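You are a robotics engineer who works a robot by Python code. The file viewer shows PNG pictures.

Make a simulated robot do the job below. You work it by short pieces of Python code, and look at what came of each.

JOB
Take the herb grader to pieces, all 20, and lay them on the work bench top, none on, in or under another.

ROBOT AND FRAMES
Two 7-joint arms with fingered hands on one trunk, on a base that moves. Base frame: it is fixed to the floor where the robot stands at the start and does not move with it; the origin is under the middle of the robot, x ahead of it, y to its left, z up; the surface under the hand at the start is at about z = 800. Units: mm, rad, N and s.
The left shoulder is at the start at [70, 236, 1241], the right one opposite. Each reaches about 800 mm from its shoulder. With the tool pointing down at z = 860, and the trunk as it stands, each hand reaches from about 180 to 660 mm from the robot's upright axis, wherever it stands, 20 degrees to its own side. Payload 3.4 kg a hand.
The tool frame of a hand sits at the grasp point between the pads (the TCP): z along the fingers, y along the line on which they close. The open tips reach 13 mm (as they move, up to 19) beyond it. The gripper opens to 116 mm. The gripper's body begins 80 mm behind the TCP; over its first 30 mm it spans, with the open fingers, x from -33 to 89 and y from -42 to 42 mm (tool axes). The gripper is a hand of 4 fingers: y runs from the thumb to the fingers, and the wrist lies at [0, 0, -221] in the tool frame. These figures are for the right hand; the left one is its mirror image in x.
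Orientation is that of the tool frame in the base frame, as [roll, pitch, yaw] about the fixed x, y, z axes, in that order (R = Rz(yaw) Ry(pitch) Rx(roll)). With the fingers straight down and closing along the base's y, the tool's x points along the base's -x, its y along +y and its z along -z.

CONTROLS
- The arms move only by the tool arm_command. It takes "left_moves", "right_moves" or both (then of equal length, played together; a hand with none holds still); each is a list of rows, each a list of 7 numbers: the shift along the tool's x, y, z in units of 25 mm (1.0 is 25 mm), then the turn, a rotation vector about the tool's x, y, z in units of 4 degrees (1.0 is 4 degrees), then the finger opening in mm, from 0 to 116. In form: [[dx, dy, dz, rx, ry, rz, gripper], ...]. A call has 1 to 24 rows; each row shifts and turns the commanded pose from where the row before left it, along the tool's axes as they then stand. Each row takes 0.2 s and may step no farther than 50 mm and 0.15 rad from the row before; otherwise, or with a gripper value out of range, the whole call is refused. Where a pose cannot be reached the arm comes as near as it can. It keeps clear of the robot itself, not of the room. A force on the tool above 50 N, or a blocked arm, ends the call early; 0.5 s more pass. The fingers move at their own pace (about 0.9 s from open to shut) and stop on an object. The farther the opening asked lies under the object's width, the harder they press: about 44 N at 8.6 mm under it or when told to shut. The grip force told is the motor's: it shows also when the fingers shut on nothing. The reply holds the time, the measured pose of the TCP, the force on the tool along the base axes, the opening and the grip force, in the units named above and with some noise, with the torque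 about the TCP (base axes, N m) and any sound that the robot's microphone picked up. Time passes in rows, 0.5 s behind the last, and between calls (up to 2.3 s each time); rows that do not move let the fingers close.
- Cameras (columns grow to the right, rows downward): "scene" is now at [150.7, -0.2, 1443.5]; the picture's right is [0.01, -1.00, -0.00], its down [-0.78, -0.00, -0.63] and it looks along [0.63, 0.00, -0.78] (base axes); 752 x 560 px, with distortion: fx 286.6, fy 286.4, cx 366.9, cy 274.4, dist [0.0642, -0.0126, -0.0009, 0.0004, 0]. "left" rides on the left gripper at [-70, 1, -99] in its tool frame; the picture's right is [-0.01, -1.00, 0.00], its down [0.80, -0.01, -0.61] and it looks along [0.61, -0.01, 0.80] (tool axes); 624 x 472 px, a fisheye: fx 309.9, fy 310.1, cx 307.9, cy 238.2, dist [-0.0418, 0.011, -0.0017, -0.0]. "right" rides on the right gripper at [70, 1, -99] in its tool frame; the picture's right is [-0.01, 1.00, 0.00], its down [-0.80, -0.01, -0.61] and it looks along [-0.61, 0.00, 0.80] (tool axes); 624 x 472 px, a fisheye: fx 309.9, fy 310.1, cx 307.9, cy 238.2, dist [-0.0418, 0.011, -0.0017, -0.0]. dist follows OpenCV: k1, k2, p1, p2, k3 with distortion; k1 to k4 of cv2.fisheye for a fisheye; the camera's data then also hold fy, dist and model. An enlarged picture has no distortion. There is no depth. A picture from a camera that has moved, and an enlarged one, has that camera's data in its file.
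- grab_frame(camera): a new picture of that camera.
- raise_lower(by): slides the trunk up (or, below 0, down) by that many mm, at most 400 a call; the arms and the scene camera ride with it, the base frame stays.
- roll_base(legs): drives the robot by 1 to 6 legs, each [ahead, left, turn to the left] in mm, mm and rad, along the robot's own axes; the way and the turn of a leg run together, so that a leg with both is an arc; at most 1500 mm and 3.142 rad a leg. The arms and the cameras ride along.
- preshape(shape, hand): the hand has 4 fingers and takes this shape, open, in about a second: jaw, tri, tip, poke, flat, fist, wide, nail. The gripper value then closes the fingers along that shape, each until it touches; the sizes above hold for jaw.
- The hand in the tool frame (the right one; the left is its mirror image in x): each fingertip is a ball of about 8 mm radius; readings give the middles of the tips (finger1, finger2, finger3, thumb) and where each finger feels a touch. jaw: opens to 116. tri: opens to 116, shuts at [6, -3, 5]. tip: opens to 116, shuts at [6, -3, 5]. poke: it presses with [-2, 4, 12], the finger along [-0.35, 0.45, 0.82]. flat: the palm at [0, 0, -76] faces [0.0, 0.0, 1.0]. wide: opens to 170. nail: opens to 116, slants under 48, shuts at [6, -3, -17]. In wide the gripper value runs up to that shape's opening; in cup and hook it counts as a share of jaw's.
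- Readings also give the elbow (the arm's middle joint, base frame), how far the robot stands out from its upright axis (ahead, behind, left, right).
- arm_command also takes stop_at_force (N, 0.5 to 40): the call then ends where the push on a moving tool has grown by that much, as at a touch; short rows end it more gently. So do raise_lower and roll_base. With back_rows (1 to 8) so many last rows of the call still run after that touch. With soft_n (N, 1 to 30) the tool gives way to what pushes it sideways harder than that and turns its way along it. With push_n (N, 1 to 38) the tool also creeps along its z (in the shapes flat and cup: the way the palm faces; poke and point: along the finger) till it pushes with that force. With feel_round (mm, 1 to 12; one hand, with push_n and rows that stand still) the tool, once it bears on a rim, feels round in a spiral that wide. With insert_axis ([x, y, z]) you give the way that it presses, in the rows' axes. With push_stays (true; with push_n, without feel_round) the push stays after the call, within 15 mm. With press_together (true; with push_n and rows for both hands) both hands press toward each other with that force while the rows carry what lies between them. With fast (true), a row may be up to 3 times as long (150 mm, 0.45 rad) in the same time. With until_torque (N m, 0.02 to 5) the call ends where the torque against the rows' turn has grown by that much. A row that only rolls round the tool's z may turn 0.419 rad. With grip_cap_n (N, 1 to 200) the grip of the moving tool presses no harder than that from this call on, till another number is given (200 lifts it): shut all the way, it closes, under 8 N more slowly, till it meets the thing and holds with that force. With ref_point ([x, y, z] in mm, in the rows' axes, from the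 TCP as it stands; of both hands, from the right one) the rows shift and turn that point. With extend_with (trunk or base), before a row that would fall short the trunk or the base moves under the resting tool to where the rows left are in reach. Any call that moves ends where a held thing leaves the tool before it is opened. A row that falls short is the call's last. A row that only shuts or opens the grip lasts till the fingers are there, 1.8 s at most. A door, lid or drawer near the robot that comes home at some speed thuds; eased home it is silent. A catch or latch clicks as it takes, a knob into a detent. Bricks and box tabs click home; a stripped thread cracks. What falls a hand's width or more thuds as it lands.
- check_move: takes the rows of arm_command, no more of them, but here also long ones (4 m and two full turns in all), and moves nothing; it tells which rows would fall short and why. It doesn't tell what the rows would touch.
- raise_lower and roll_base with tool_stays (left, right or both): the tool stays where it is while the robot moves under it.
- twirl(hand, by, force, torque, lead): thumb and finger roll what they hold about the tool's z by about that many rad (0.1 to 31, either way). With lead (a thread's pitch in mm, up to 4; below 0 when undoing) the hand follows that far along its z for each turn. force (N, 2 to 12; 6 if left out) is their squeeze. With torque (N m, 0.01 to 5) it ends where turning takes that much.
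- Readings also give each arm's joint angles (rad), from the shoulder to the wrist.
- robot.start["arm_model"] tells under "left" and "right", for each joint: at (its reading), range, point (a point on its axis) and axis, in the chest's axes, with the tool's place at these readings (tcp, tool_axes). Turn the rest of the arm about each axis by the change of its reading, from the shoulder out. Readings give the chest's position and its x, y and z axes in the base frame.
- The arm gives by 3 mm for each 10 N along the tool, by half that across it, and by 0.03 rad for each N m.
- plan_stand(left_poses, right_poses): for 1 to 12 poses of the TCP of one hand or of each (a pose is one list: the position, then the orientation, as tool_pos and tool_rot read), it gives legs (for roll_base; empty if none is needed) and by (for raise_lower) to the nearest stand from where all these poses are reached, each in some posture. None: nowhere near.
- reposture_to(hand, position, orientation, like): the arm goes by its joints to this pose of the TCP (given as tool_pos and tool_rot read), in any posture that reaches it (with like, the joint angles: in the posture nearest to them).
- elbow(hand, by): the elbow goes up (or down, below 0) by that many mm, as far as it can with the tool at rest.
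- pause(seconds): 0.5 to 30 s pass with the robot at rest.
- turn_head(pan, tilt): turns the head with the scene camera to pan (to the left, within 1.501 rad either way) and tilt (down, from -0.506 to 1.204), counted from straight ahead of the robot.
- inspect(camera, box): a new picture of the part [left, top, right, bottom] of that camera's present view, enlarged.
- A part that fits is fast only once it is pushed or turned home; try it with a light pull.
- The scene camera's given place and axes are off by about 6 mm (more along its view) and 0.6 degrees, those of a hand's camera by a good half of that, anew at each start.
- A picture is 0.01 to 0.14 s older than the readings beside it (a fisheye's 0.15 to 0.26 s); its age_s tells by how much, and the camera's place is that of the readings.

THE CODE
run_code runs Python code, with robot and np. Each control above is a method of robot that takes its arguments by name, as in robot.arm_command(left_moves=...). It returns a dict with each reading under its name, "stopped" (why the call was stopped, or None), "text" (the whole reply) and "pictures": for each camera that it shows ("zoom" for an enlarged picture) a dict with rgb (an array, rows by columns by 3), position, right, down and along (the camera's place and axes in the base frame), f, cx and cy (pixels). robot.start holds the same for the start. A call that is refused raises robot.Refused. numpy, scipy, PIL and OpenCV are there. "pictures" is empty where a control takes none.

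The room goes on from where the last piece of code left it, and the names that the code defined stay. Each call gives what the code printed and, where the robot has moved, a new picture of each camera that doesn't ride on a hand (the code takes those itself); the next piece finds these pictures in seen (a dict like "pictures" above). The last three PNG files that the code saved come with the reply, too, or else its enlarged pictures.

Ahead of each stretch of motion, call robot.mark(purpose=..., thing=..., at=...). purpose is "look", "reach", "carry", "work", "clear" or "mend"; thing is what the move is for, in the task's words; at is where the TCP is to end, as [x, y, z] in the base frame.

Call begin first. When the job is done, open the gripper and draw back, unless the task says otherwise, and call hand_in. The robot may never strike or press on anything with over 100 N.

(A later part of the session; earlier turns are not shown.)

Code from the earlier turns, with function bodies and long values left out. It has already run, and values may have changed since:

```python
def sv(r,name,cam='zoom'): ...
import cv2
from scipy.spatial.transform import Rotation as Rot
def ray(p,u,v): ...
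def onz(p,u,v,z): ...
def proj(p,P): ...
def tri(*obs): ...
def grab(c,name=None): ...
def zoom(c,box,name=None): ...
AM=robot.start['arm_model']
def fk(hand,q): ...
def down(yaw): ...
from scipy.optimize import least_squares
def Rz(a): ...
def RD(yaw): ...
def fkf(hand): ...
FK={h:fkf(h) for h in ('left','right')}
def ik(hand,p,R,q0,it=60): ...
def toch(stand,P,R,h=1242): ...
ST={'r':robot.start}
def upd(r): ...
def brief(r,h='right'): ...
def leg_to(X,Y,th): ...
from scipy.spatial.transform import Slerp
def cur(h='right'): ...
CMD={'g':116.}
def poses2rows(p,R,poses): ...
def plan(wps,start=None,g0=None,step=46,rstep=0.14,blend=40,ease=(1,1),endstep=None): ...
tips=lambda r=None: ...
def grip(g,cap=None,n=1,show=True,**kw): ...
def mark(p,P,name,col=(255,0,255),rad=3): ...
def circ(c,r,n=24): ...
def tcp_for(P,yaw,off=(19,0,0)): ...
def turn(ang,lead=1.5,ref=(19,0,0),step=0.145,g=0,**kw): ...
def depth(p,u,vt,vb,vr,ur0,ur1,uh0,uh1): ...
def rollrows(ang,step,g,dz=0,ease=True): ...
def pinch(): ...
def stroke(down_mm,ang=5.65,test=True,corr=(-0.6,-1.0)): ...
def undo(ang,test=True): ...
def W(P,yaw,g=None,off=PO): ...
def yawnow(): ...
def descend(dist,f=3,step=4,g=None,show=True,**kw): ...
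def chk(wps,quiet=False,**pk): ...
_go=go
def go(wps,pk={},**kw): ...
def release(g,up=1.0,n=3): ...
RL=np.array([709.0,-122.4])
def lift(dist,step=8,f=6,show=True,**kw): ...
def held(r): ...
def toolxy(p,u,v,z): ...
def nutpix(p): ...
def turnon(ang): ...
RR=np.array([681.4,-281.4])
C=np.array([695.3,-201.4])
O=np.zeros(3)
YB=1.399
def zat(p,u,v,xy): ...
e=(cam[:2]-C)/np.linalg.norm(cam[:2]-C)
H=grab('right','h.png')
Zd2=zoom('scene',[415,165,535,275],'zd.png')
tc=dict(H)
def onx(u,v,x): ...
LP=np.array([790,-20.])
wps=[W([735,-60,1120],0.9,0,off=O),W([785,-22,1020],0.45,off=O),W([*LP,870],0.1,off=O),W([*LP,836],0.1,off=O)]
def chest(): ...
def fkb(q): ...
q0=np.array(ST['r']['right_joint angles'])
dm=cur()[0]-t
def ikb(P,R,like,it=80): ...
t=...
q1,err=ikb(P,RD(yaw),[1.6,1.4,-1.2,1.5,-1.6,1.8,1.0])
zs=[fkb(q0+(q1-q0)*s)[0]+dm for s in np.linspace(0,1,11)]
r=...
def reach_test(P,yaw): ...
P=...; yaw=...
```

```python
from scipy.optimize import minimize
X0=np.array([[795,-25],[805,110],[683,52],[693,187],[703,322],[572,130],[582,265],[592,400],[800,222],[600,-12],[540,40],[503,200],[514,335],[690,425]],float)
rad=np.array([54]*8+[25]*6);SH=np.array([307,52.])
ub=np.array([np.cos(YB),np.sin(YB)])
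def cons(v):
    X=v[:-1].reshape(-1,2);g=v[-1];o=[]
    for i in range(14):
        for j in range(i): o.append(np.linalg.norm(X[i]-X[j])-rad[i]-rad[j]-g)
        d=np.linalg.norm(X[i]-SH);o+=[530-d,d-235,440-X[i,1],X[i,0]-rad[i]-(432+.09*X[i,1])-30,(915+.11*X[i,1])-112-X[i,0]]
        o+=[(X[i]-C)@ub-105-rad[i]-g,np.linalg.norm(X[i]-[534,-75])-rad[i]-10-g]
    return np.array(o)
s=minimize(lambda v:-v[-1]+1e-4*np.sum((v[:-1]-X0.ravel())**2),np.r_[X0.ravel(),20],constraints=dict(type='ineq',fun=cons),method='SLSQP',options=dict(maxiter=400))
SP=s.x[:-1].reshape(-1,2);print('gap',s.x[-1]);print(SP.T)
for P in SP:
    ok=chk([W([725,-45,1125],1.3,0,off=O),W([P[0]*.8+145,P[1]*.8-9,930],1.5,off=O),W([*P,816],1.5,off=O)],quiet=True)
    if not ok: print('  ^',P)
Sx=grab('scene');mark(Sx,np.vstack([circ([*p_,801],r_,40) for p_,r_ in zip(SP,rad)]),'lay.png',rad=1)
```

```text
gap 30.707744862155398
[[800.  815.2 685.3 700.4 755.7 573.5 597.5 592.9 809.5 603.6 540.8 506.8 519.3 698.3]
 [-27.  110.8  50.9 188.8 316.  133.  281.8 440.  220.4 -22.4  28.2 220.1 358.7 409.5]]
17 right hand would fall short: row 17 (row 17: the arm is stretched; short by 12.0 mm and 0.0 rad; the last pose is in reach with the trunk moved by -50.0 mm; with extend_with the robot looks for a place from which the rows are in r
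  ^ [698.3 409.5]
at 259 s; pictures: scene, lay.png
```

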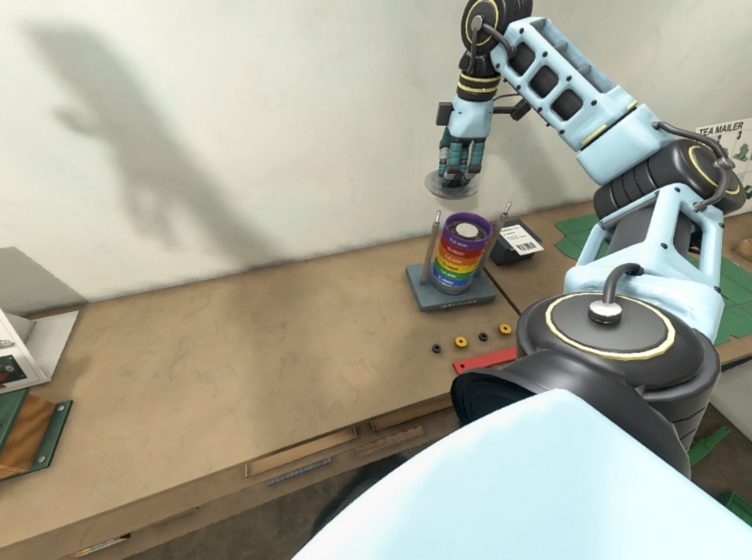

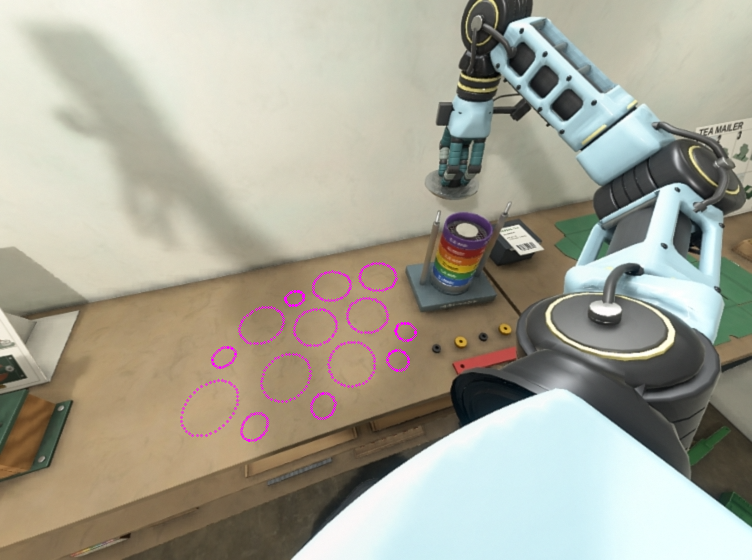

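```python
LP=np.array([800,-27.])
wps=[W([770,-50,1130],0.8,0,off=O),W([*LP,1000],0.45,off=O),W([*LP,870],0.3,off=O),W([*LP,836],0.3,off=O)]
r=go(wps,pk=dict(blend=[35,60,12]))
assert held(r)
r=descend(18,f=3,step=3)
H=grab('right','h.png');Za=zoom('scene',[440,205,500,255],'za.png')
```

```text
12 rows t 261.8 stop None pos [798.3 -26.3 836. ] rot [3.142, -0.002, -2.838] F [0.2, -0.3, -0.9] M [0.04, -0.01, 0.0] gap 17.7 gf 16.2 q [0.873, 0.962, -1.049, 1.114, -1.881, 1.339, 1.709]
   | right_touch: [[15.4, 12.5, 3.2], [-14.8, 13.5, 3.7], [-14.6, -12.6, 4.2], [15.8, -8.9, 3.5]] / right joints allow a turn about the tool's z of: [1.222, -4.712]
t 263.6 stop stopped in row 6 (right hand): the force on the tool changed by as much as was asked; the commanded pose now lies on the row's line, as far along as the tool got pos [798.4 -25.8 825.1] rot [3.139, 0.002, -2.847] F [-0.5, -0.1, 0.4] M [0.05, -0.06, 0.01] gap 17.7 gf 15.5 q [0.86, 0.942, -1.052, 1.082, -1.885, 1.312, 1.705]
   | right_touch: [[14.8, 12.1, 2.9], [-14.7, 13.9, 3.8], [-13.9, -12.8, 4.2], [16.4, -10.0, 3.0]] / right joints allow a turn about the tool's z of: [1.222, -4.712] / stopped in row 6 (right hand): the force on the tool changed by as much as was asked; the commanded pose now lies on the row's line, as far along as the tool got
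at 264 s; pictures: scene, h.png, za.png
```

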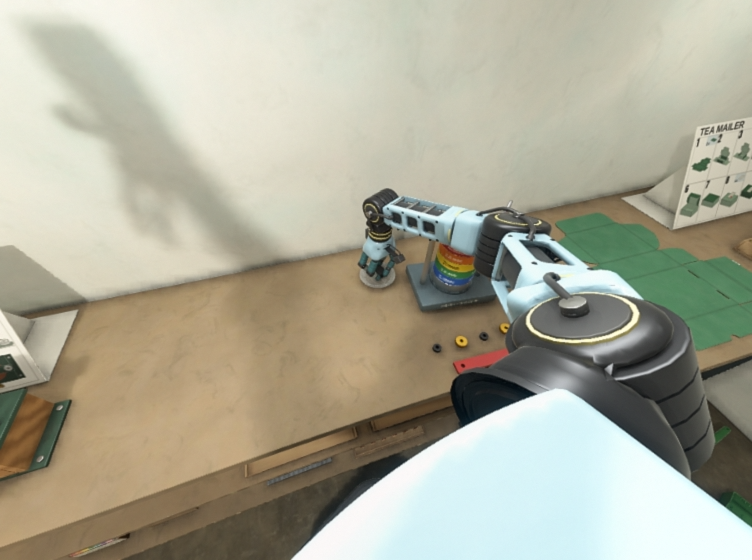

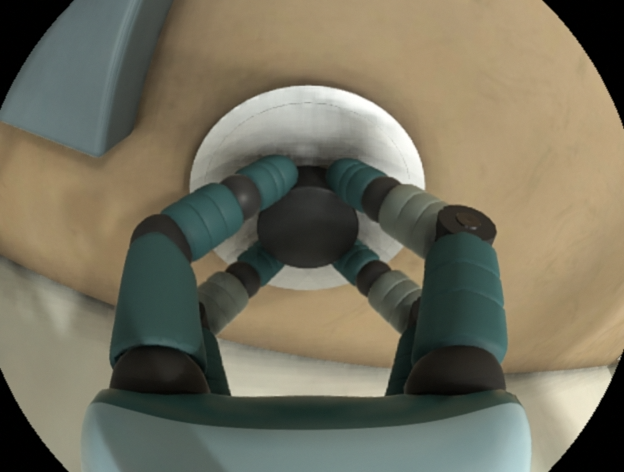

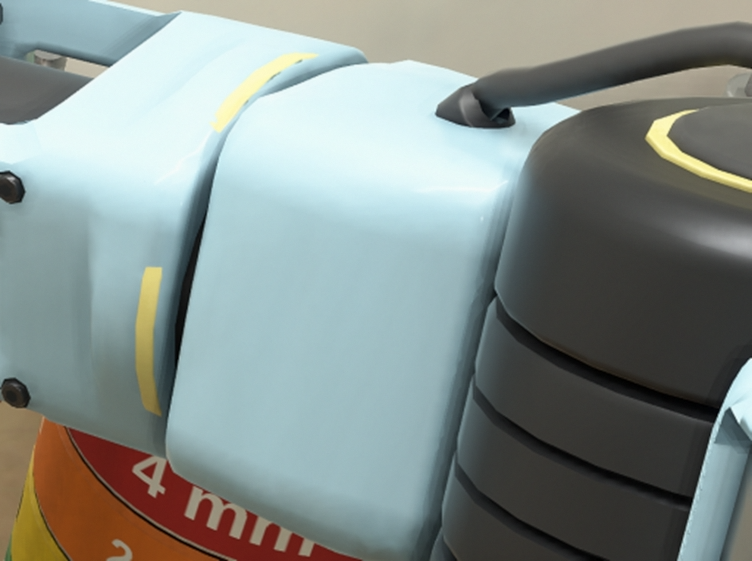

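```python
def segd(P,A,B):
    t=np.clip((P-A)@(B-A)/((B-A)@(B-A)),0,1);return np.linalg.norm(P-A-t*(B-A))
def armclear():
    p,R=cur();w=p+R@[0,0,-221];E=np.array(ST['r']['right_elbow'])
    return [round(min(segd(np.array([*q,z]),E,w) for z in range(900,1080,10)),0) for q in (RL,RR)],E,w
print(armclear())
Za=zoom('scene',[340,180,440,295],'za.png')
L=grab('left');uv=proj(L,cur()[0]+[0,0,130])[0];print(uv)
Zl=zoom('left',[min(uv[0]-60,500),uv[1]-70,min(uv[0]+60,623),uv[1]+70],'zl.png')
```

```text
([np.float64(63.0), np.float64(206.0)], array([ 518.6, -122.8, 1135.1]), array([ 798.1,  -26.5, 1046.1]))
[581.9 148.7]
at 264 s; pictures: za.png, zl.png
```

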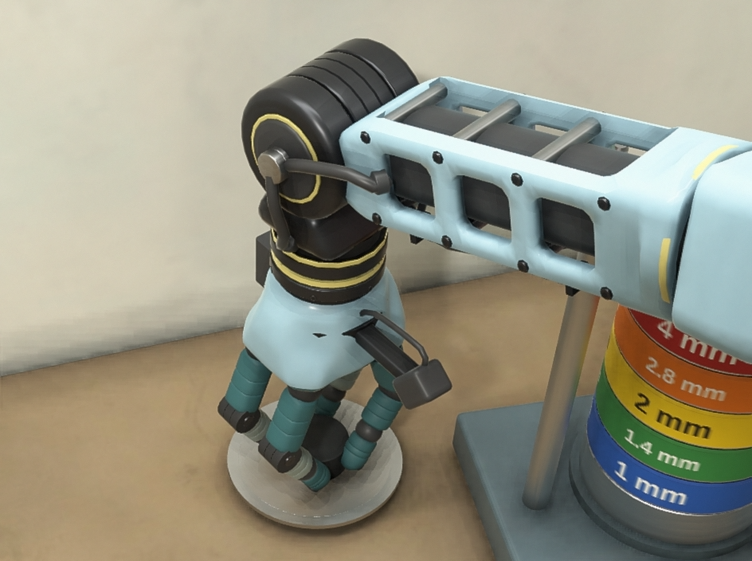

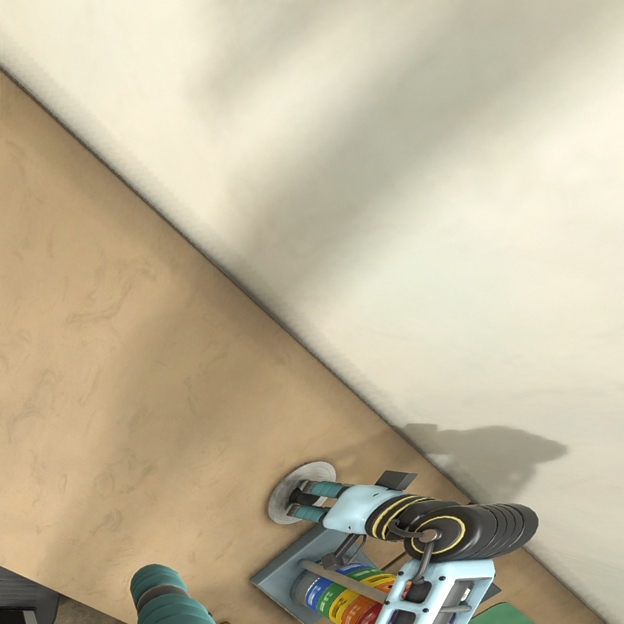

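```python
robot.mark(purpose="clear",thing="lid",at=[798,-26,880])
r=release(54,0.5,3)
YS=YB-0.66
robot.mark(purpose="reach",thing="purple 5.6 mm sieve",at=[*C,1014])
p,R=cur()
wps=[(p+[0,0,50],R,54),W([790,-35,1122],0.5,90,off=O),W([*C,1120],YS,116,off=O),W([*C,1048],YS,116,off=O)]
r=go(wps,pk=dict(blend=[20,50,25]));print(armclear())
H=grab('right');mark(H,np.vstack([circ([*C,1022],53.7),[[*RL,1076.6],[*RR,1076.6]]]),'h.png',rad=2)
ZH=zoom('right',[170,60,450,320]);mark(ZH,np.vstack([circ([*C,1022],53.7),tips()]),'zh.png',rad=2)
Za=zoom('scene',[415,150,535,260],'za.png')
```

```text
15 rows t 268.4 stop None pos [ 694.9 -203.6 1048.4] rot [3.136, 0.005, -2.401] F [-0.8, 0.9, -0.5] M [-0.03, -0.01, -0.01] gap 115.9 gf 0.0 q [1.031, 1.763, -1.033, 1.599, -1.466, 1.571, 1.045]
   | right joints allow a turn about the tool's z of: [1.92, -4.014]
([np.float64(216.0), np.float64(213.0)], array([ 389.1, -242.8, 1267.8]), array([ 694.9, -205.3, 1269.4]))
at 268 s; pictures: scene, h.png, zh.png, za.png
```

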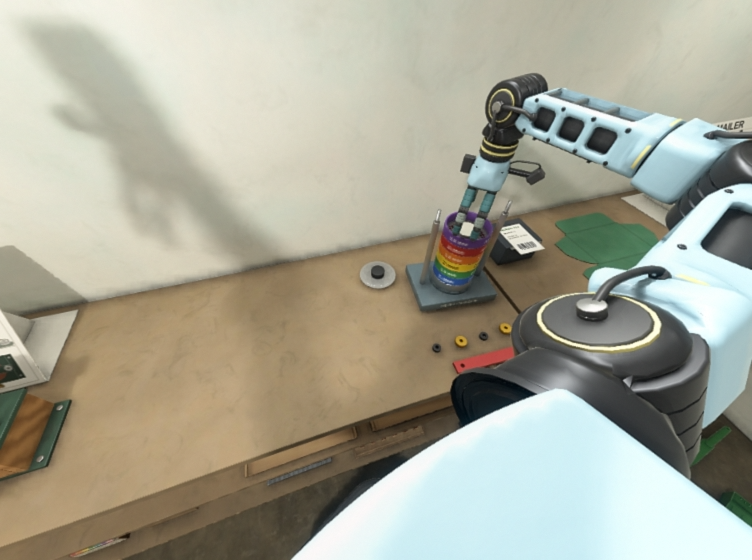

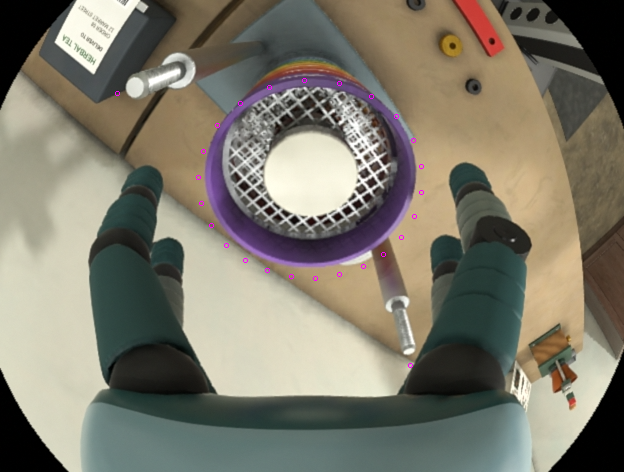

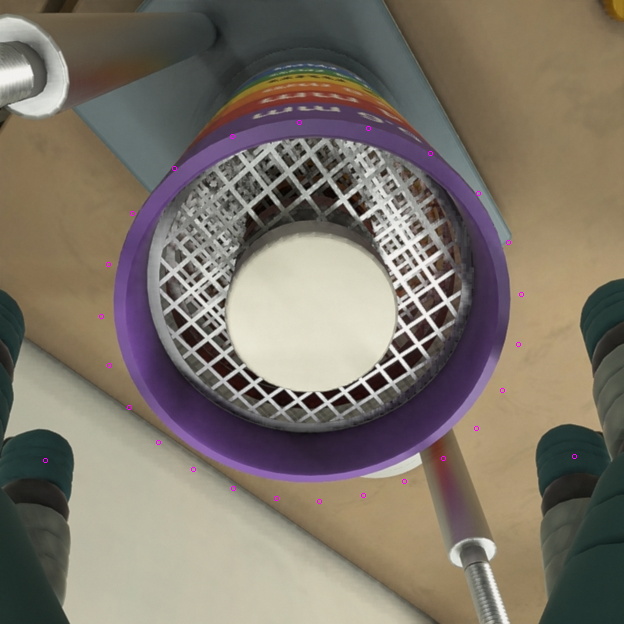

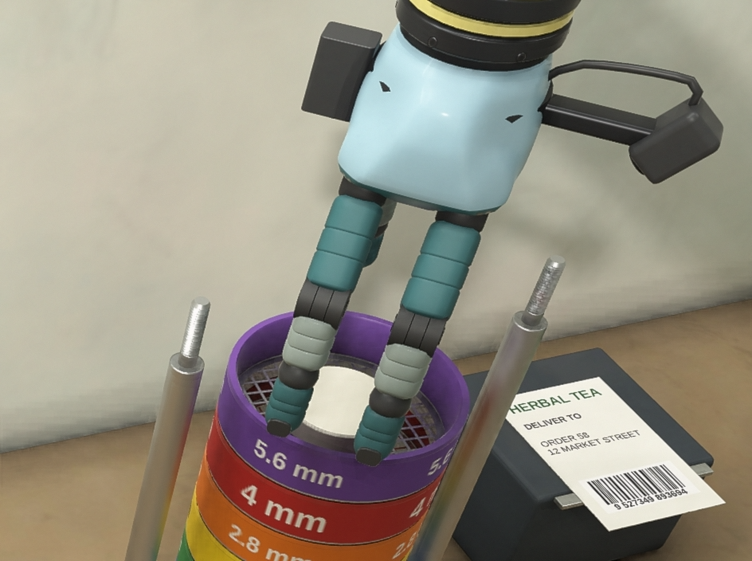

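```python
H=grab('right');mark(H,np.vstack([circ([*C,1022],53.7),[[*RL,1076.6],[*RR,1076.6]]]),'h.png',rad=2)
ZH=zoom('right',[170,60,450,320]);mark(ZH,np.vstack([circ([*C,1022],53.7),tips()]),'zh.png',rad=2)
print(H['position'],H['age_s'])
def rays(p,UV): return [ray(p,*uv) for uv in UV]
def fitc(p,UV,z):
    P=np.array([onz(p,u,v,z)[:2] for u,v in UV]);A=np.c_[2*P,np.ones(len(P))];s=np.linalg.lstsq(A,(P**2).sum(1),rcond=None)[0]
    r=np.sqrt(s[2]+s[0]**2+s[1]**2);return s[:2],r,np.std(np.linalg.norm(P-s[:2],axis=1))
hsv=cv2.cvtColor(ZH['rgb'],cv2.COLOR_RGB2HSV);m=((hsv[...,0]>120)&(hsv[...,0]<150)&(hsv[...,1]>60)).astype(np.uint8)
m=cv2.morphologyEx(m,cv2.MORPH_OPEN,np.ones((3,3)));cs=max(cv2.findContours(m,cv2.RETR_EXTERNAL,cv2.CHAIN_APPROX_NONE)[0],key=cv2.contourArea)[:,0]
cs=cs[cs[:,1]>230][::12]
for z in (1016,1019,1022): print(z,fitc(ZH,cs,z))
```

```text
[ 643.4 -250.9 1147.3] 0.245
1016 (array([ 694.5, -202.5]), np.float64(51.73846875020596), np.float64(0.19535817879401915))
1019 (array([ 693.3, -203.6]), np.float64(50.55632551905589), np.float64(0.1908945494232317))
1022 (array([ 692.1, -204.7]), np.float64(49.374182287899664), np.float64(0.18643092005243522))
at 268 s; pictures: h.png, zh.png
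```

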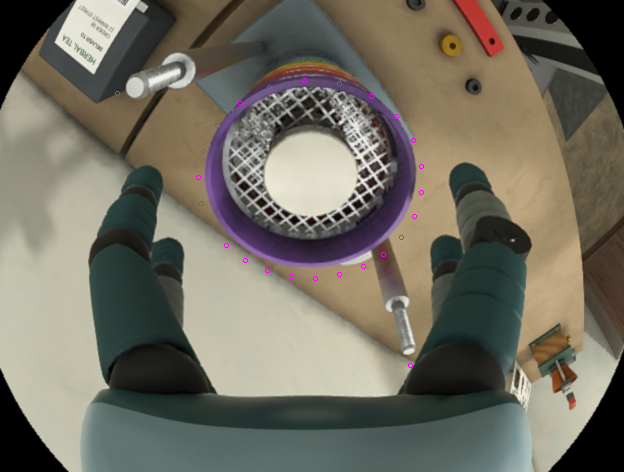

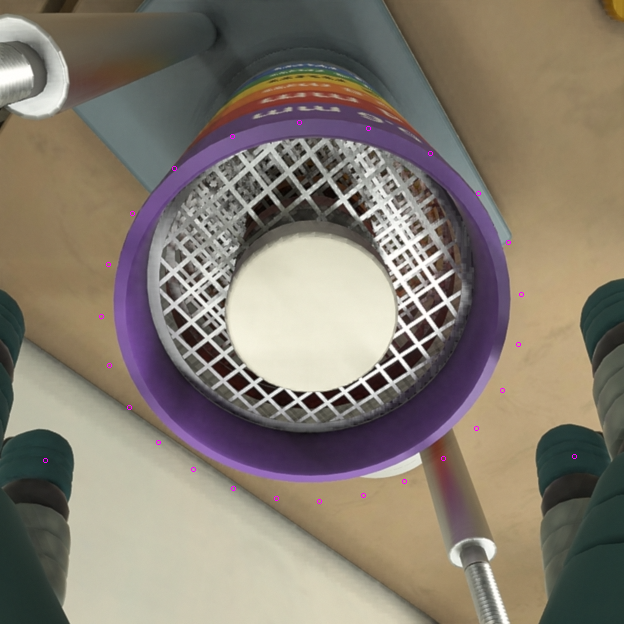

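```python
for dz in (0,3,5,7,9):
    Hc=dict(H);Hc['position']=H['position']+np.array([0,0,dz]);a=onz(Hc,135,88,1076.6);b=onz(Hc,408,350,1076.6)
    Zc=dict(ZH);Zc['position']=Hc['position'];c,r_,_=fitc(Zc,cs,1022)
    print(dz,'rods',np.linalg.norm(a-b).round(1),(a+b)/2,'rim',c,round(r_,1))
hsv=cv2.cvtColor(ZH['rgb'],cv2.COLOR_RGB2HSV)
pk=[(228,315),(397,308),(312,234),(312,391),(250,258),(372,255),(255,372),(372,366)]
Zc['position']=H['position']+np.array([0,0,7])
for z in (1006,1009,1012): print('puck',z,fitc(Zc,pk,z))
print('inner',fitc(Zc,[(126,300),(497,290),(312,474),(312,136),(180,430),(450,415)],1022))
for z in (997,1000,1003): print('floor edge',z,fitc(Zc,[(148,280),(473,275),(312,432),(195,385),(430,380)],z))
```

```text
0 rods 142.5 [ 689.2 -207.3 1076.6] rim [ 692.1 -204.7] 49.4
3 rods 148.5 [ 691.2 -205.5 1076.6] rim [ 693.3 -203.6] 50.6
5 rods 152.6 [ 692.5 -204.2 1076.6] rim [ 694.1 -202.8] 51.3
7 rods 156.6 [ 693.7 -203.  1076.6] rim [ 694.9 -202.1] 52.1
9 rods 160.6 [ 695.  -201.8 1076.6] rim [ 695.6 -201.4] 52.9
puck 1006 (array([ 696. , -200.4]), np.float64(25.161432247406342), np.float64(0.23141845890873103))
puck 1009 (array([ 694.9, -201.4]), np.float64(24.652434966600776), np.float64(0.22673703357674843))
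puck 1012 (array([ 693.8, -202.4]), np.float64(24.143437685809907), np.float64(0.22205560824484588))
inner (array([ 695. , -202.2]), np.float64(49.369941787163626), np.float64(0.43429704719068024))
floor edge 997 (array([ 695.8, -200.9]), np.float64(49.31092939566388), np.float64(0.24302857518044646))
floor edge 1000 (array([ 694.8, -201.9]), np.float64(48.37047937541405), np.float64(0.2383935737465757))
floor edge 1003 (array([ 693.8, -202.8]), np.float64(47.430029355151234), np.float64(0.23375857231272532))
at 268 s; pictures: none, as the robot has not moved
```

```python
C=np.array([695.4,-201.5])
def pick_sieve(top,cap=18):
    r=_go([W([*C,top-8.5],YS,116,off=O)],pk=dict(step=12),stop_at_force=None) if False else go([W([*C,top-8.5],YS,116,off=O)],pk=dict(step=14))
    r=grip(0,cap=cap,n=4)
    assert held(r)
    r=lift(14,step=4.7,f=10)
    return r
r=pick_sieve(1022)
robot.mark(purpose="carry",thing="purple 5.6 mm sieve",at=[578,430,823])
Za=zoom('scene',[415,180,535,290],'za.png');H=grab('right','h.png')
```

```text
4 rows t 269.5 stop None pos [ 697.2 -201.2 1014. ] rot [-3.137, -0.003, -2.397] F [-0.3, -0.4, 0.1] M [0.0, -0.01, -0.04] gap 115.9 gf 0.1 q [0.986, 1.756, -1.093, 1.616, -1.478, 1.464, 1.065]
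   | right joints allow a turn about the tool's z of: [1.92, -4.014]
t 271.3 stop None pos [ 697.6 -201.5 1013.8] rot [-3.137, -0.001, -2.397] F [0.6, 0.4, -0.3] M [0.03, -0.04, -0.03] gap 91.8 gf 18.1 q [0.984, 1.754, -1.093, 1.613, -1.478, 1.463, 1.063]
   | right_touch: [[17.2, 49.0, -0.6], [-18.1, 48.6, -0.1], [-17.1, -47.0, 2.0], [18.1, -49.2, 1.9]] / right joints allow a turn about the tool's z of: [1.92, -4.014]
   tips [[18.7, 53.9, 5.5], [-18.4, 54.4, 5.3], [-19.0, -51.7, 4.7], [18.2, -53.7, 4.4]]
t 272.4 stop None pos [ 697.5 -200.8 1027. ] rot [-3.139, 0.001, -2.399] F [0.2, -0.3, -1.1] M [-0.02, 0.01, 0.01] gap 91.8 gf 18.6 q [0.997, 1.756, -1.063, 1.609, -1.478, 1.504, 1.059]
   | right_touch: [[17.1, 48.9, -0.4], [-18.0, 49.1, -0.5], [-17.3, -46.7, 2.3], [17.7, -47.9, 1.6]] / right joints allow a turn about the tool's z of: [1.92, -4.014]
at 272 s; pictures: scene, za.png, h.png
```

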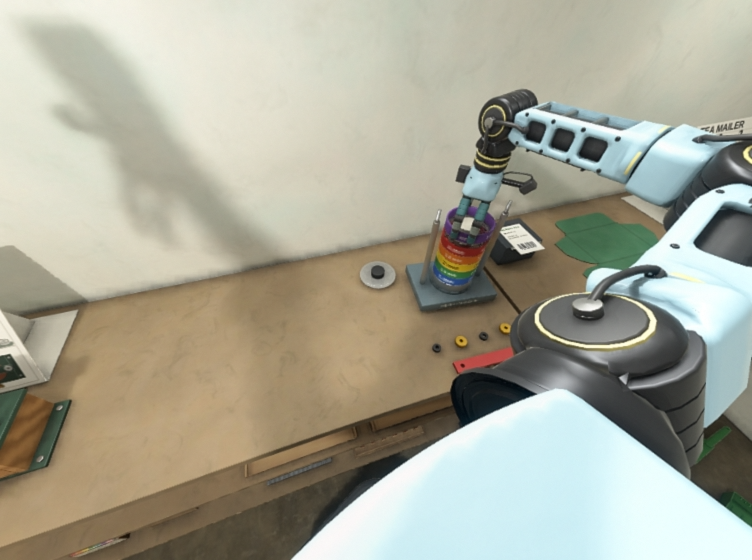

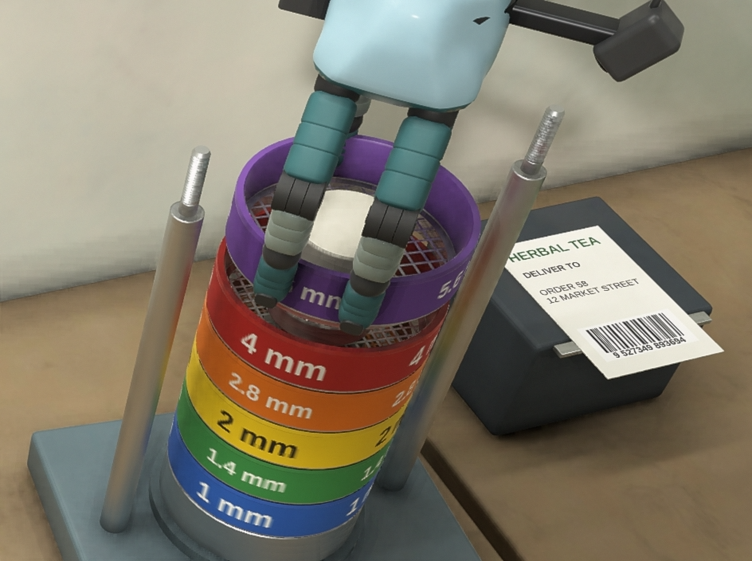

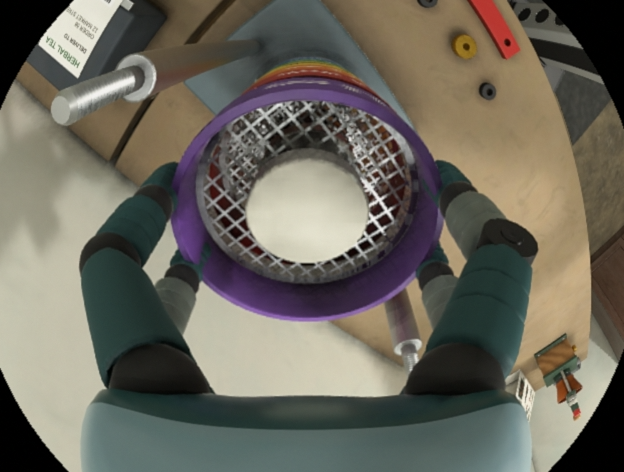

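```python
def carry_sieve(P,yaw,zend=832):
    P=np.array(P,float);p,R=cur()
    V=np.array([728,-45.]);M=P*.8+V*.2
    wps=[W([*C,1126],YS,0,off=O),W([*V,1122],YS+(yaw-YS)*.25,off=O),W([*M,930],YS+(yaw-YS)*.85,off=O),W([*P,862],yaw,off=O),W([*P,zend],yaw,off=O)]
    r=go(wps,pk=dict(blend=[26,50,50,14],step=44))
    assert held(r)
    r=descend(zend-812,f=3.5,step=3.3)
    return r
r=carry_sieve([580,428],1.3,836)
H=grab('right','h.png')
uv=proj(seen['scene'] if False else grab('scene'),[580,428,830])[0]
Za=zoom('scene',[uv[0]-70,uv[1]-70,uv[0]+70,uv[1]+50],'za.png')
Zb=zoom('scene',[430,205,510,275],'zb.png')
```

```text
22 rows t 278.2 stop None pos [581.1 427.9 831.9] rot [3.141, -0.003, -1.847] F [0.2, -0.2, -1.0] M [-0.01, 0.01, 0.01] gap 91.2 gf 17.6 q [1.03, -0.005, -1.415, 1.121, -2.126, 1.47, 1.744]
   | right_touch: [[17.0, 48.8, 1.6], [-17.9, 49.5, 1.9], [-17.1, -46.3, 4.2], [17.5, -47.9, 2.8]] / right joints allow a turn about the tool's z of: [1.571, -4.712]
t 279.9 stop stopped in row 6 (right hand): the force on the tool changed by as much as was asked; the commanded pose now lies on the row's line, as far along as the tool got pos [582.3 428.9 822.1] rot [-3.141, -0.001, -1.847] F [-0.6, 0.8, 0.4] M [0.08, -0.05, -0.01] gap 90.8 gf 18.2 q [1.021, -0.019, -1.424, 1.082, -2.133, 1.443, 1.728]
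   | right_touch: [[16.9, 49.2, 2.0], [-18.4, 49.4, 2.0], [-16.0, -47.6, 3.9], [17.5, -47.4, 2.6]] / right joints allow a turn about the tool's z of: [1.396, -4.712] / stopped in row 6 (right hand): the force on the tool changed by as much as was asked; the commanded pose now lies on the row's line, as far along as the tool got
at 280 s; pictures: scene, h.png, za.png, zb.png
```

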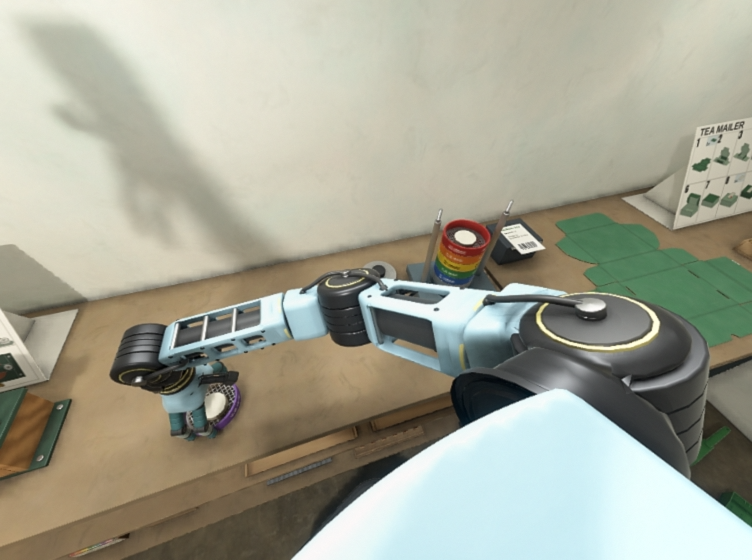

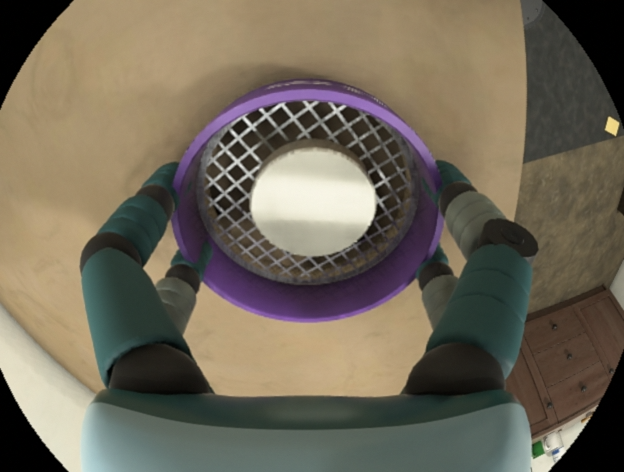

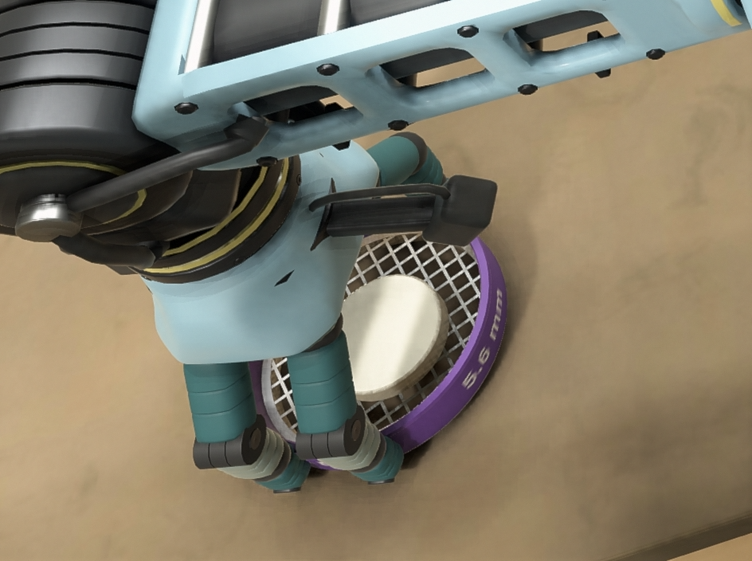

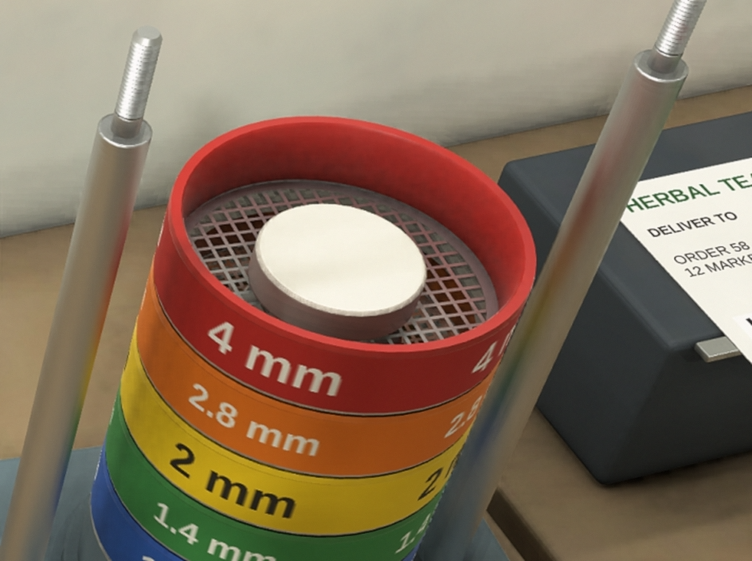

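```python
def findpuck(z,c0,name='zh.png',box=(190,80,430,320)):
    Z=zoom('right',box);img=cv2.GaussianBlur(Z['rgb'],(0,0),1.2).astype(float)
    # top view of the plane z
    s=0.25;g=np.arange(-60,60,s);XX,YY=np.meshgrid(c0[0]+g,c0[1]+g);uv=proj(Z,np.c_[XX.ravel(),YY.ravel(),np.full(XX.size,z)]).astype(np.float32)
    top=cv2.remap(Z['rgb'],uv[:,0].reshape(XX.shape),uv[:,1].reshape(XX.shape),cv2.INTER_LINEAR)
    t=top.astype(float);w=t.min(2)-0.5*(t.max(2)-t.min(2))
    rr=np.hypot(*np.meshgrid(np.arange(-120,121)*s,np.arange(-120,121)*s))
    k=((rr>22)&(rr<23.8))/((rr>22)&(rr<23.8)).sum()-((rr>25.2)&(rr<27))/((rr>25.2)&(rr<27)).sum()
    we=cv2.morphologyEx(w.astype(np.float32),cv2.MORPH_OPEN,np.ones((9,9)))
    sc=cv2.filter2D(we,-1,k.astype(np.float32));sc[np.hypot(XX-c0[0],YY-c0[1])>27]=-1e9
    i,j=np.unravel_index(sc.argmax(),sc.shape);c=np.array([XX[i,j],YY[i,j]])
    P,R=cur();cc=c+(R@np.array([-0.4,1.2,0]))[:2]
    mark(Z,circ([*c,z],24.6,40),name,rad=1)
    return cc,Z
p,R=cur()
for z in (817,819.5,822):
    c,Z=findpuck(z,p[:2]);print(z,c,R.T@(np.r_[c,z]-p))
c,Z=findpuck(819.5,p[:2])
```

```text
817 [578.8 426.9] [2.9 2.9 5.1]
819.5 [578.5 425.1] [4.7 2.6 2.6]
822 [578.3 423.9] [6.  2.5 0.1]
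at 280 s; pictures: zh.png
```

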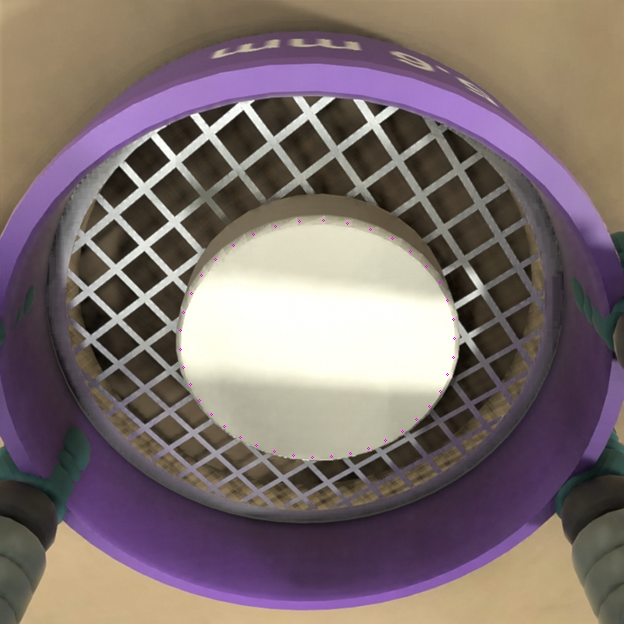

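```python
def into_sieve(c,yaw=None,g=40):
    p,R=cur();Q=R if yaw is None else RD(yaw);c=np.r_[c,0]
    zt=856
    poses=[(p+[0,0,.5],R,116),(p+[0,0,2],R,116),(p+[0,0,12],R,116),(p+[0,0,25],R,116)]
    sl=Slerp([0,1],Rot.from_matrix(np.array([R,Q])));n=max(4,int(np.ceil(Rot.from_matrix(R.T@Q).magnitude()/.14)))
    for i in range(1,n+1):
        t=i/n;z=[zt-1,zt+1,zt][min(i-1,2)] if i<n else zt-4
        xy=p+(c-p)*min(1,t*1.3);poses.append((np.array([xy[0],xy[1],z]),sl(t).as_matrix(),116 if i==1 else g))
    poses.append((np.array([c[0],c[1],zt-7]),Q,g))
    r=upd(robot.arm_command(right_moves=poses2rows(p,R,poses)));CMD['g']=g;brief(r);assert not r['stopped']
    p,R=cur();T=np.array([c[0],c[1],816.]);n=9
    poses=[(np.r_[p[:2]+(T[:2]-p[:2])*min(1,i/3),p[2]+(T[2]-p[2])*i/n],Q,g) for i in range(1,n+1)]
    r=upd(robot.arm_command(right_moves=poses2rows(p,R,poses),stop_at_force=3));brief(r);return r
robot.mark(purpose="reach",thing="white cleaning disc of the purple sieve",at=[579.2,426,822])
r=into_sieve([579.2,426.0],1.3)
Z=zoom('right',[190,80,430,320],'zh.png')
uv=proj(grab('scene'),[580,428,830])[0];Za=zoom('scene',[uv[0]-50,uv[1]-50,uv[0]+50,uv[1]+40],'za.png')
```

```text
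t 283.2 stop None pos [578.1 425.1 850.5] rot [3.141, -0.001, -1.838] F [-0.4, 0.7, 0.6] M [0.0, 0.0, -0.04] gap 42.9 gf 8.1 q [1.051, 0.023, -1.407, 1.192, -2.11, 1.51, 1.763]
   | right joints allow a turn about the tool's z of: [1.571, -4.712]
t 285.6 stop stopped in row 9 (right hand): the force on the tool changed by as much as was asked; the commanded pose now lies on the row's line, as far along as the tool got pos [580.3 425.4 822.9] rot [3.14, -0.001, -1.838] F [-0.7, 1.3, 0.0] M [-0.02, 0.01, 0.0] gap 41.2 gf 0.0 q [1.019, -0.005, -1.431, 1.105, -2.129, 1.443, 1.73]
   | right joints allow a turn about the tool's z of: [1.571, -4.712] / stopped in row 9 (right hand): the force on the tool changed by as much as was asked; the commanded pose now lies on the row's line, as far along as the tool got
at 286 s; pictures: scene, zh.png, za.png
```

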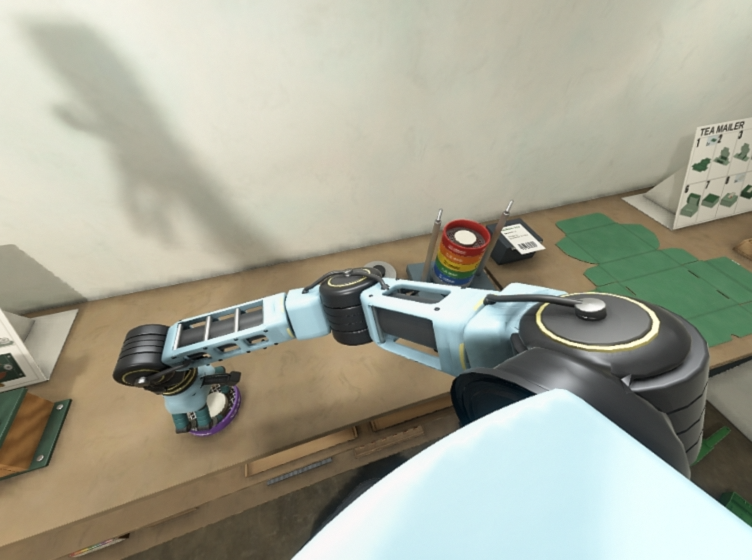

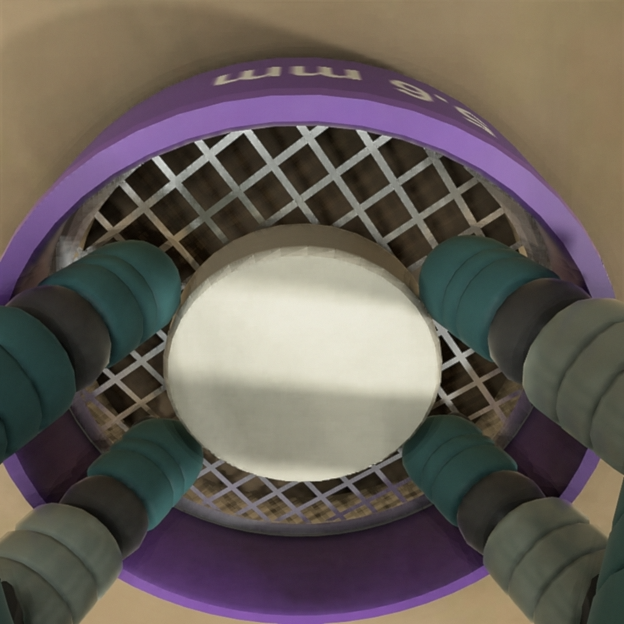

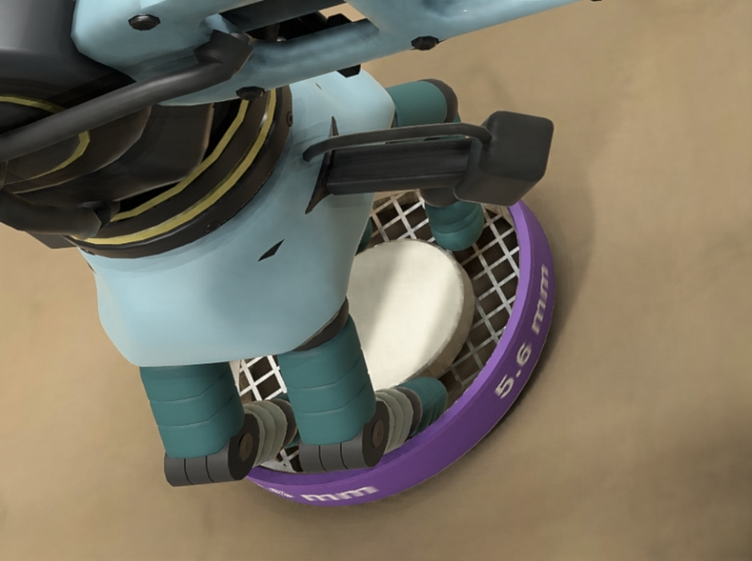

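```python
def take_puck(cap=11):
    r=upd(robot.arm_command(right_moves=[[0,0,-.5/25,0,0,0,0]]+[[0,0,0,0,0,0,0]]*3,grip_cap_n=cap));CMD['g']=0;brief(r)
    return r
r=take_puck();print(r['right_fingertips'])
assert held(r)
robot.mark(purpose="carry",thing="white cleaning disc of the purple sieve",at=[520,340,815])
p,R=cur()
r=go([(p+[0,0,36],R,0)],pk=dict(step=14,endstep=12))
Z=zoom('right',[190,80,430,320],'zh.png')
uv=proj(grab('scene'),[580,428,850])[0];Za=zoom('scene',[uv[0]-50,uv[1]-50,uv[0]+60,uv[1]+40],'za.png')
```

```text
t 287.0 stop None pos [579.3 424.8 823.5] rot [3.141, -0.001, -1.838] F [-0.1, -0.3, -0.4] M [-0.01, -0.01, 0.01] gap 31.4 gf 10.7 q [1.019, -0.005, -1.431, 1.107, -2.129, 1.443, 1.731]
   | right_touch: [[15.8, 19.2, 3.5], [-16.7, 16.8, 2.5], [-15.8, -20.2, 3.2], [18.1, -18.5, 3.3]] / right joints allow a turn about the tool's z of: [1.571, -4.712]
[[19.4, 22.6, 4.0], [-19.0, 19.3, 2.6], [-19.1, -23.6, 4.5], [19.0, -19.6, 3.0]]
3 rows t 288.2 stop None pos [579.  424.3 859.1] rot [3.141, -0.001, -1.838] F [-0.8, -0.2, -0.7] M [0.0, -0.02, 0.04] gap 31.4 gf 11.3 q [1.065, 0.028, -1.401, 1.206, -2.1, 1.524, 1.768]
   | right_touch: [[15.3, 17.4, 4.1], [-17.4, 17.1, 3.5], [-16.2, -20.0, 3.4], [17.7, -18.4, 3.9]] / right joints allow a turn about the tool's z of: [1.571, -4.712]
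at 288 s; pictures: scene, zh.png, za.png
```

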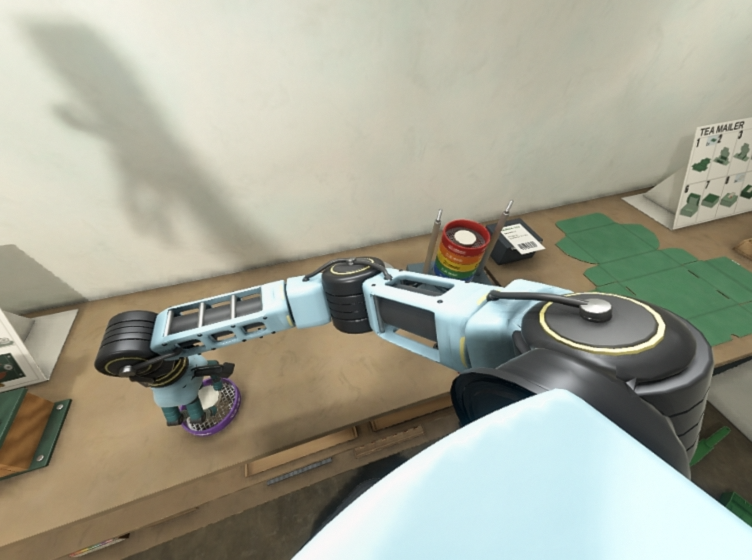

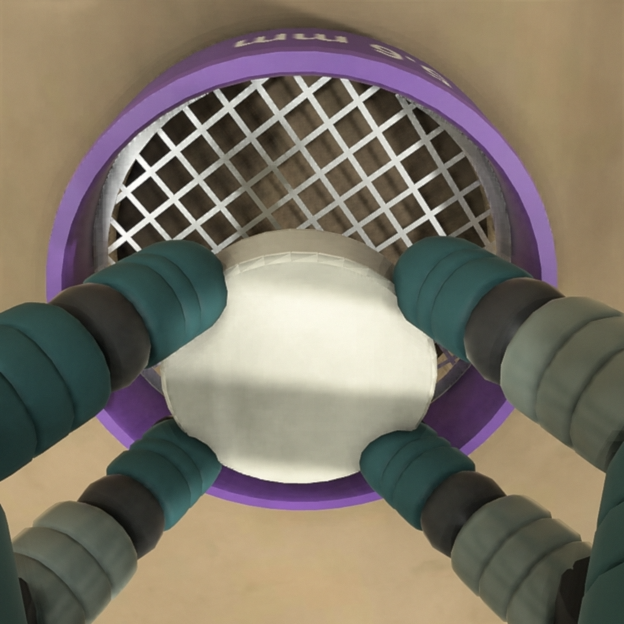

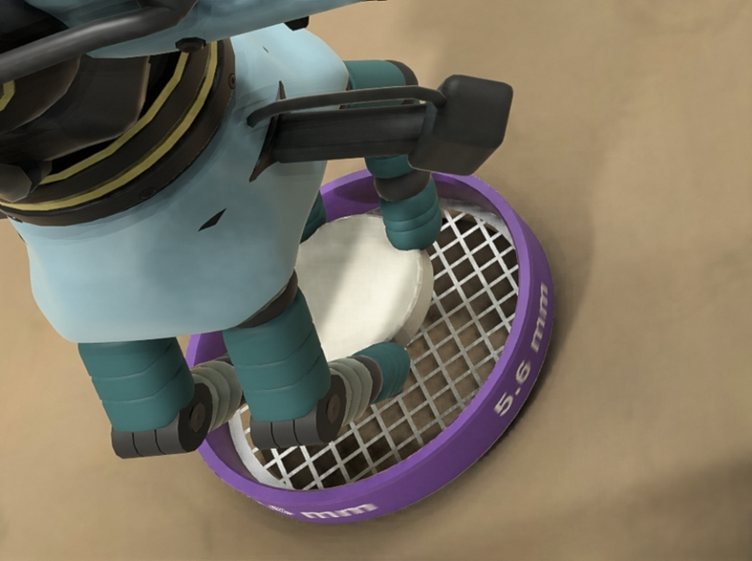

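```python
def put_puck(P,yaw,first_lift=False):
    P=np.array(P,float);p,R=cur();wps=[];bl=[]
    if first_lift: wps.append((np.r_[p[:2],866],R,0));bl.append(14)
    wps+=[W([*P,864],yaw,0,off=O),W([*P,824],yaw,off=O)];bl.append(16)
    r=go(wps,pk=dict(blend=bl,step=34));assert held(r)
    r=descend(14,f=3,step=3.5);assert held(r);return r
def to_stack(top,name,via=None):
    robot.mark(purpose="reach",thing=name,at=[*C,top-8.5])
    p,R=cur();y0=yawnow();V=np.array([728,-45.]);M=p[:2]*.6+V*.4;M[0]=max(M[0],620)
    wps=[(p+[0,0,55],R,None),W([*M,990],(y0+YS)/2,90,off=O),W([*V,1122],YS,116,off=O),W([*C,1122],YS,116,off=O),W([*C,top+25],YS,116,off=O)]
    r=go(wps,pk=dict(blend=[22,60,45,24],endstep=14));return r
r=put_puck([520,338],1.3)
robot.mark(purpose="clear",thing="white cleaning disc of the purple sieve",at=[520,338,870])
r=release(48,0.5,2)
r=to_stack(997,"red 4 mm sieve")
Za=zoom('scene',[415,170,535,300],'za.png');H=grab('right','h.png')
```

```text
7 rows t 290.8 stop None pos [520.9 340.5 825.6] rot [-3.138, -0.003, -1.848] F [-0.7, 0.5, 0.3] M [-0.02, 0.04, 0.02] gap 31.3 gf 11.3 q [0.925, 0.33, -1.48, 1.689, -2.194, 1.522, 1.979]
   | right_touch: [[15.6, 18.0, 4.3], [-16.9, 16.9, 2.7], [-16.2, -19.9, 3.7], [17.1, -18.9, 3.1]] / right joints allow a turn about the tool's z of: [1.396, -5.061]
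t 292.3 stop stopped in row 4 (right hand): the force on the tool changed by as much as was asked; the commanded pose now lies on the row's line, as far along as the tool got pos [519.9 340.2 815.3] rot [-3.139, -0.003, -1.848] F [-0.5, 0.2, 0.9] M [0.04, 0.0, -0.01] gap 31.2 gf 10.8 q [0.913, 0.325, -1.489, 1.669, -2.208, 1.501, 1.972]
   | right_touch: [[16.0, 18.1, 3.3], [-16.3, 16.7, 4.2], [-16.6, -20.9, 4.3], [17.1, -19.5, 2.8]] / right joints allow a turn about the tool's z of: [1.396, -5.061] / stopped in row 4 (right hand): the force on the tool changed by as much as was asked; the commanded pose now lies on the row's line, as far along as the tool got
20 rows t 298.6 stop None pos [ 696.  -203.3 1016.9] rot [3.137, 0.0, -2.4] F [0.1, 0.3, -0.4] M [0.01, -0.02, 0.0] gap 115.5 gf 0.0 q [1.025, 1.754, -1.103, 1.599, -1.475, 1.499, 1.049]
   | right joints allow a turn about the tool's z of: [1.92, -4.014]
at 299 s; pictures: scene, za.png, h.png
```

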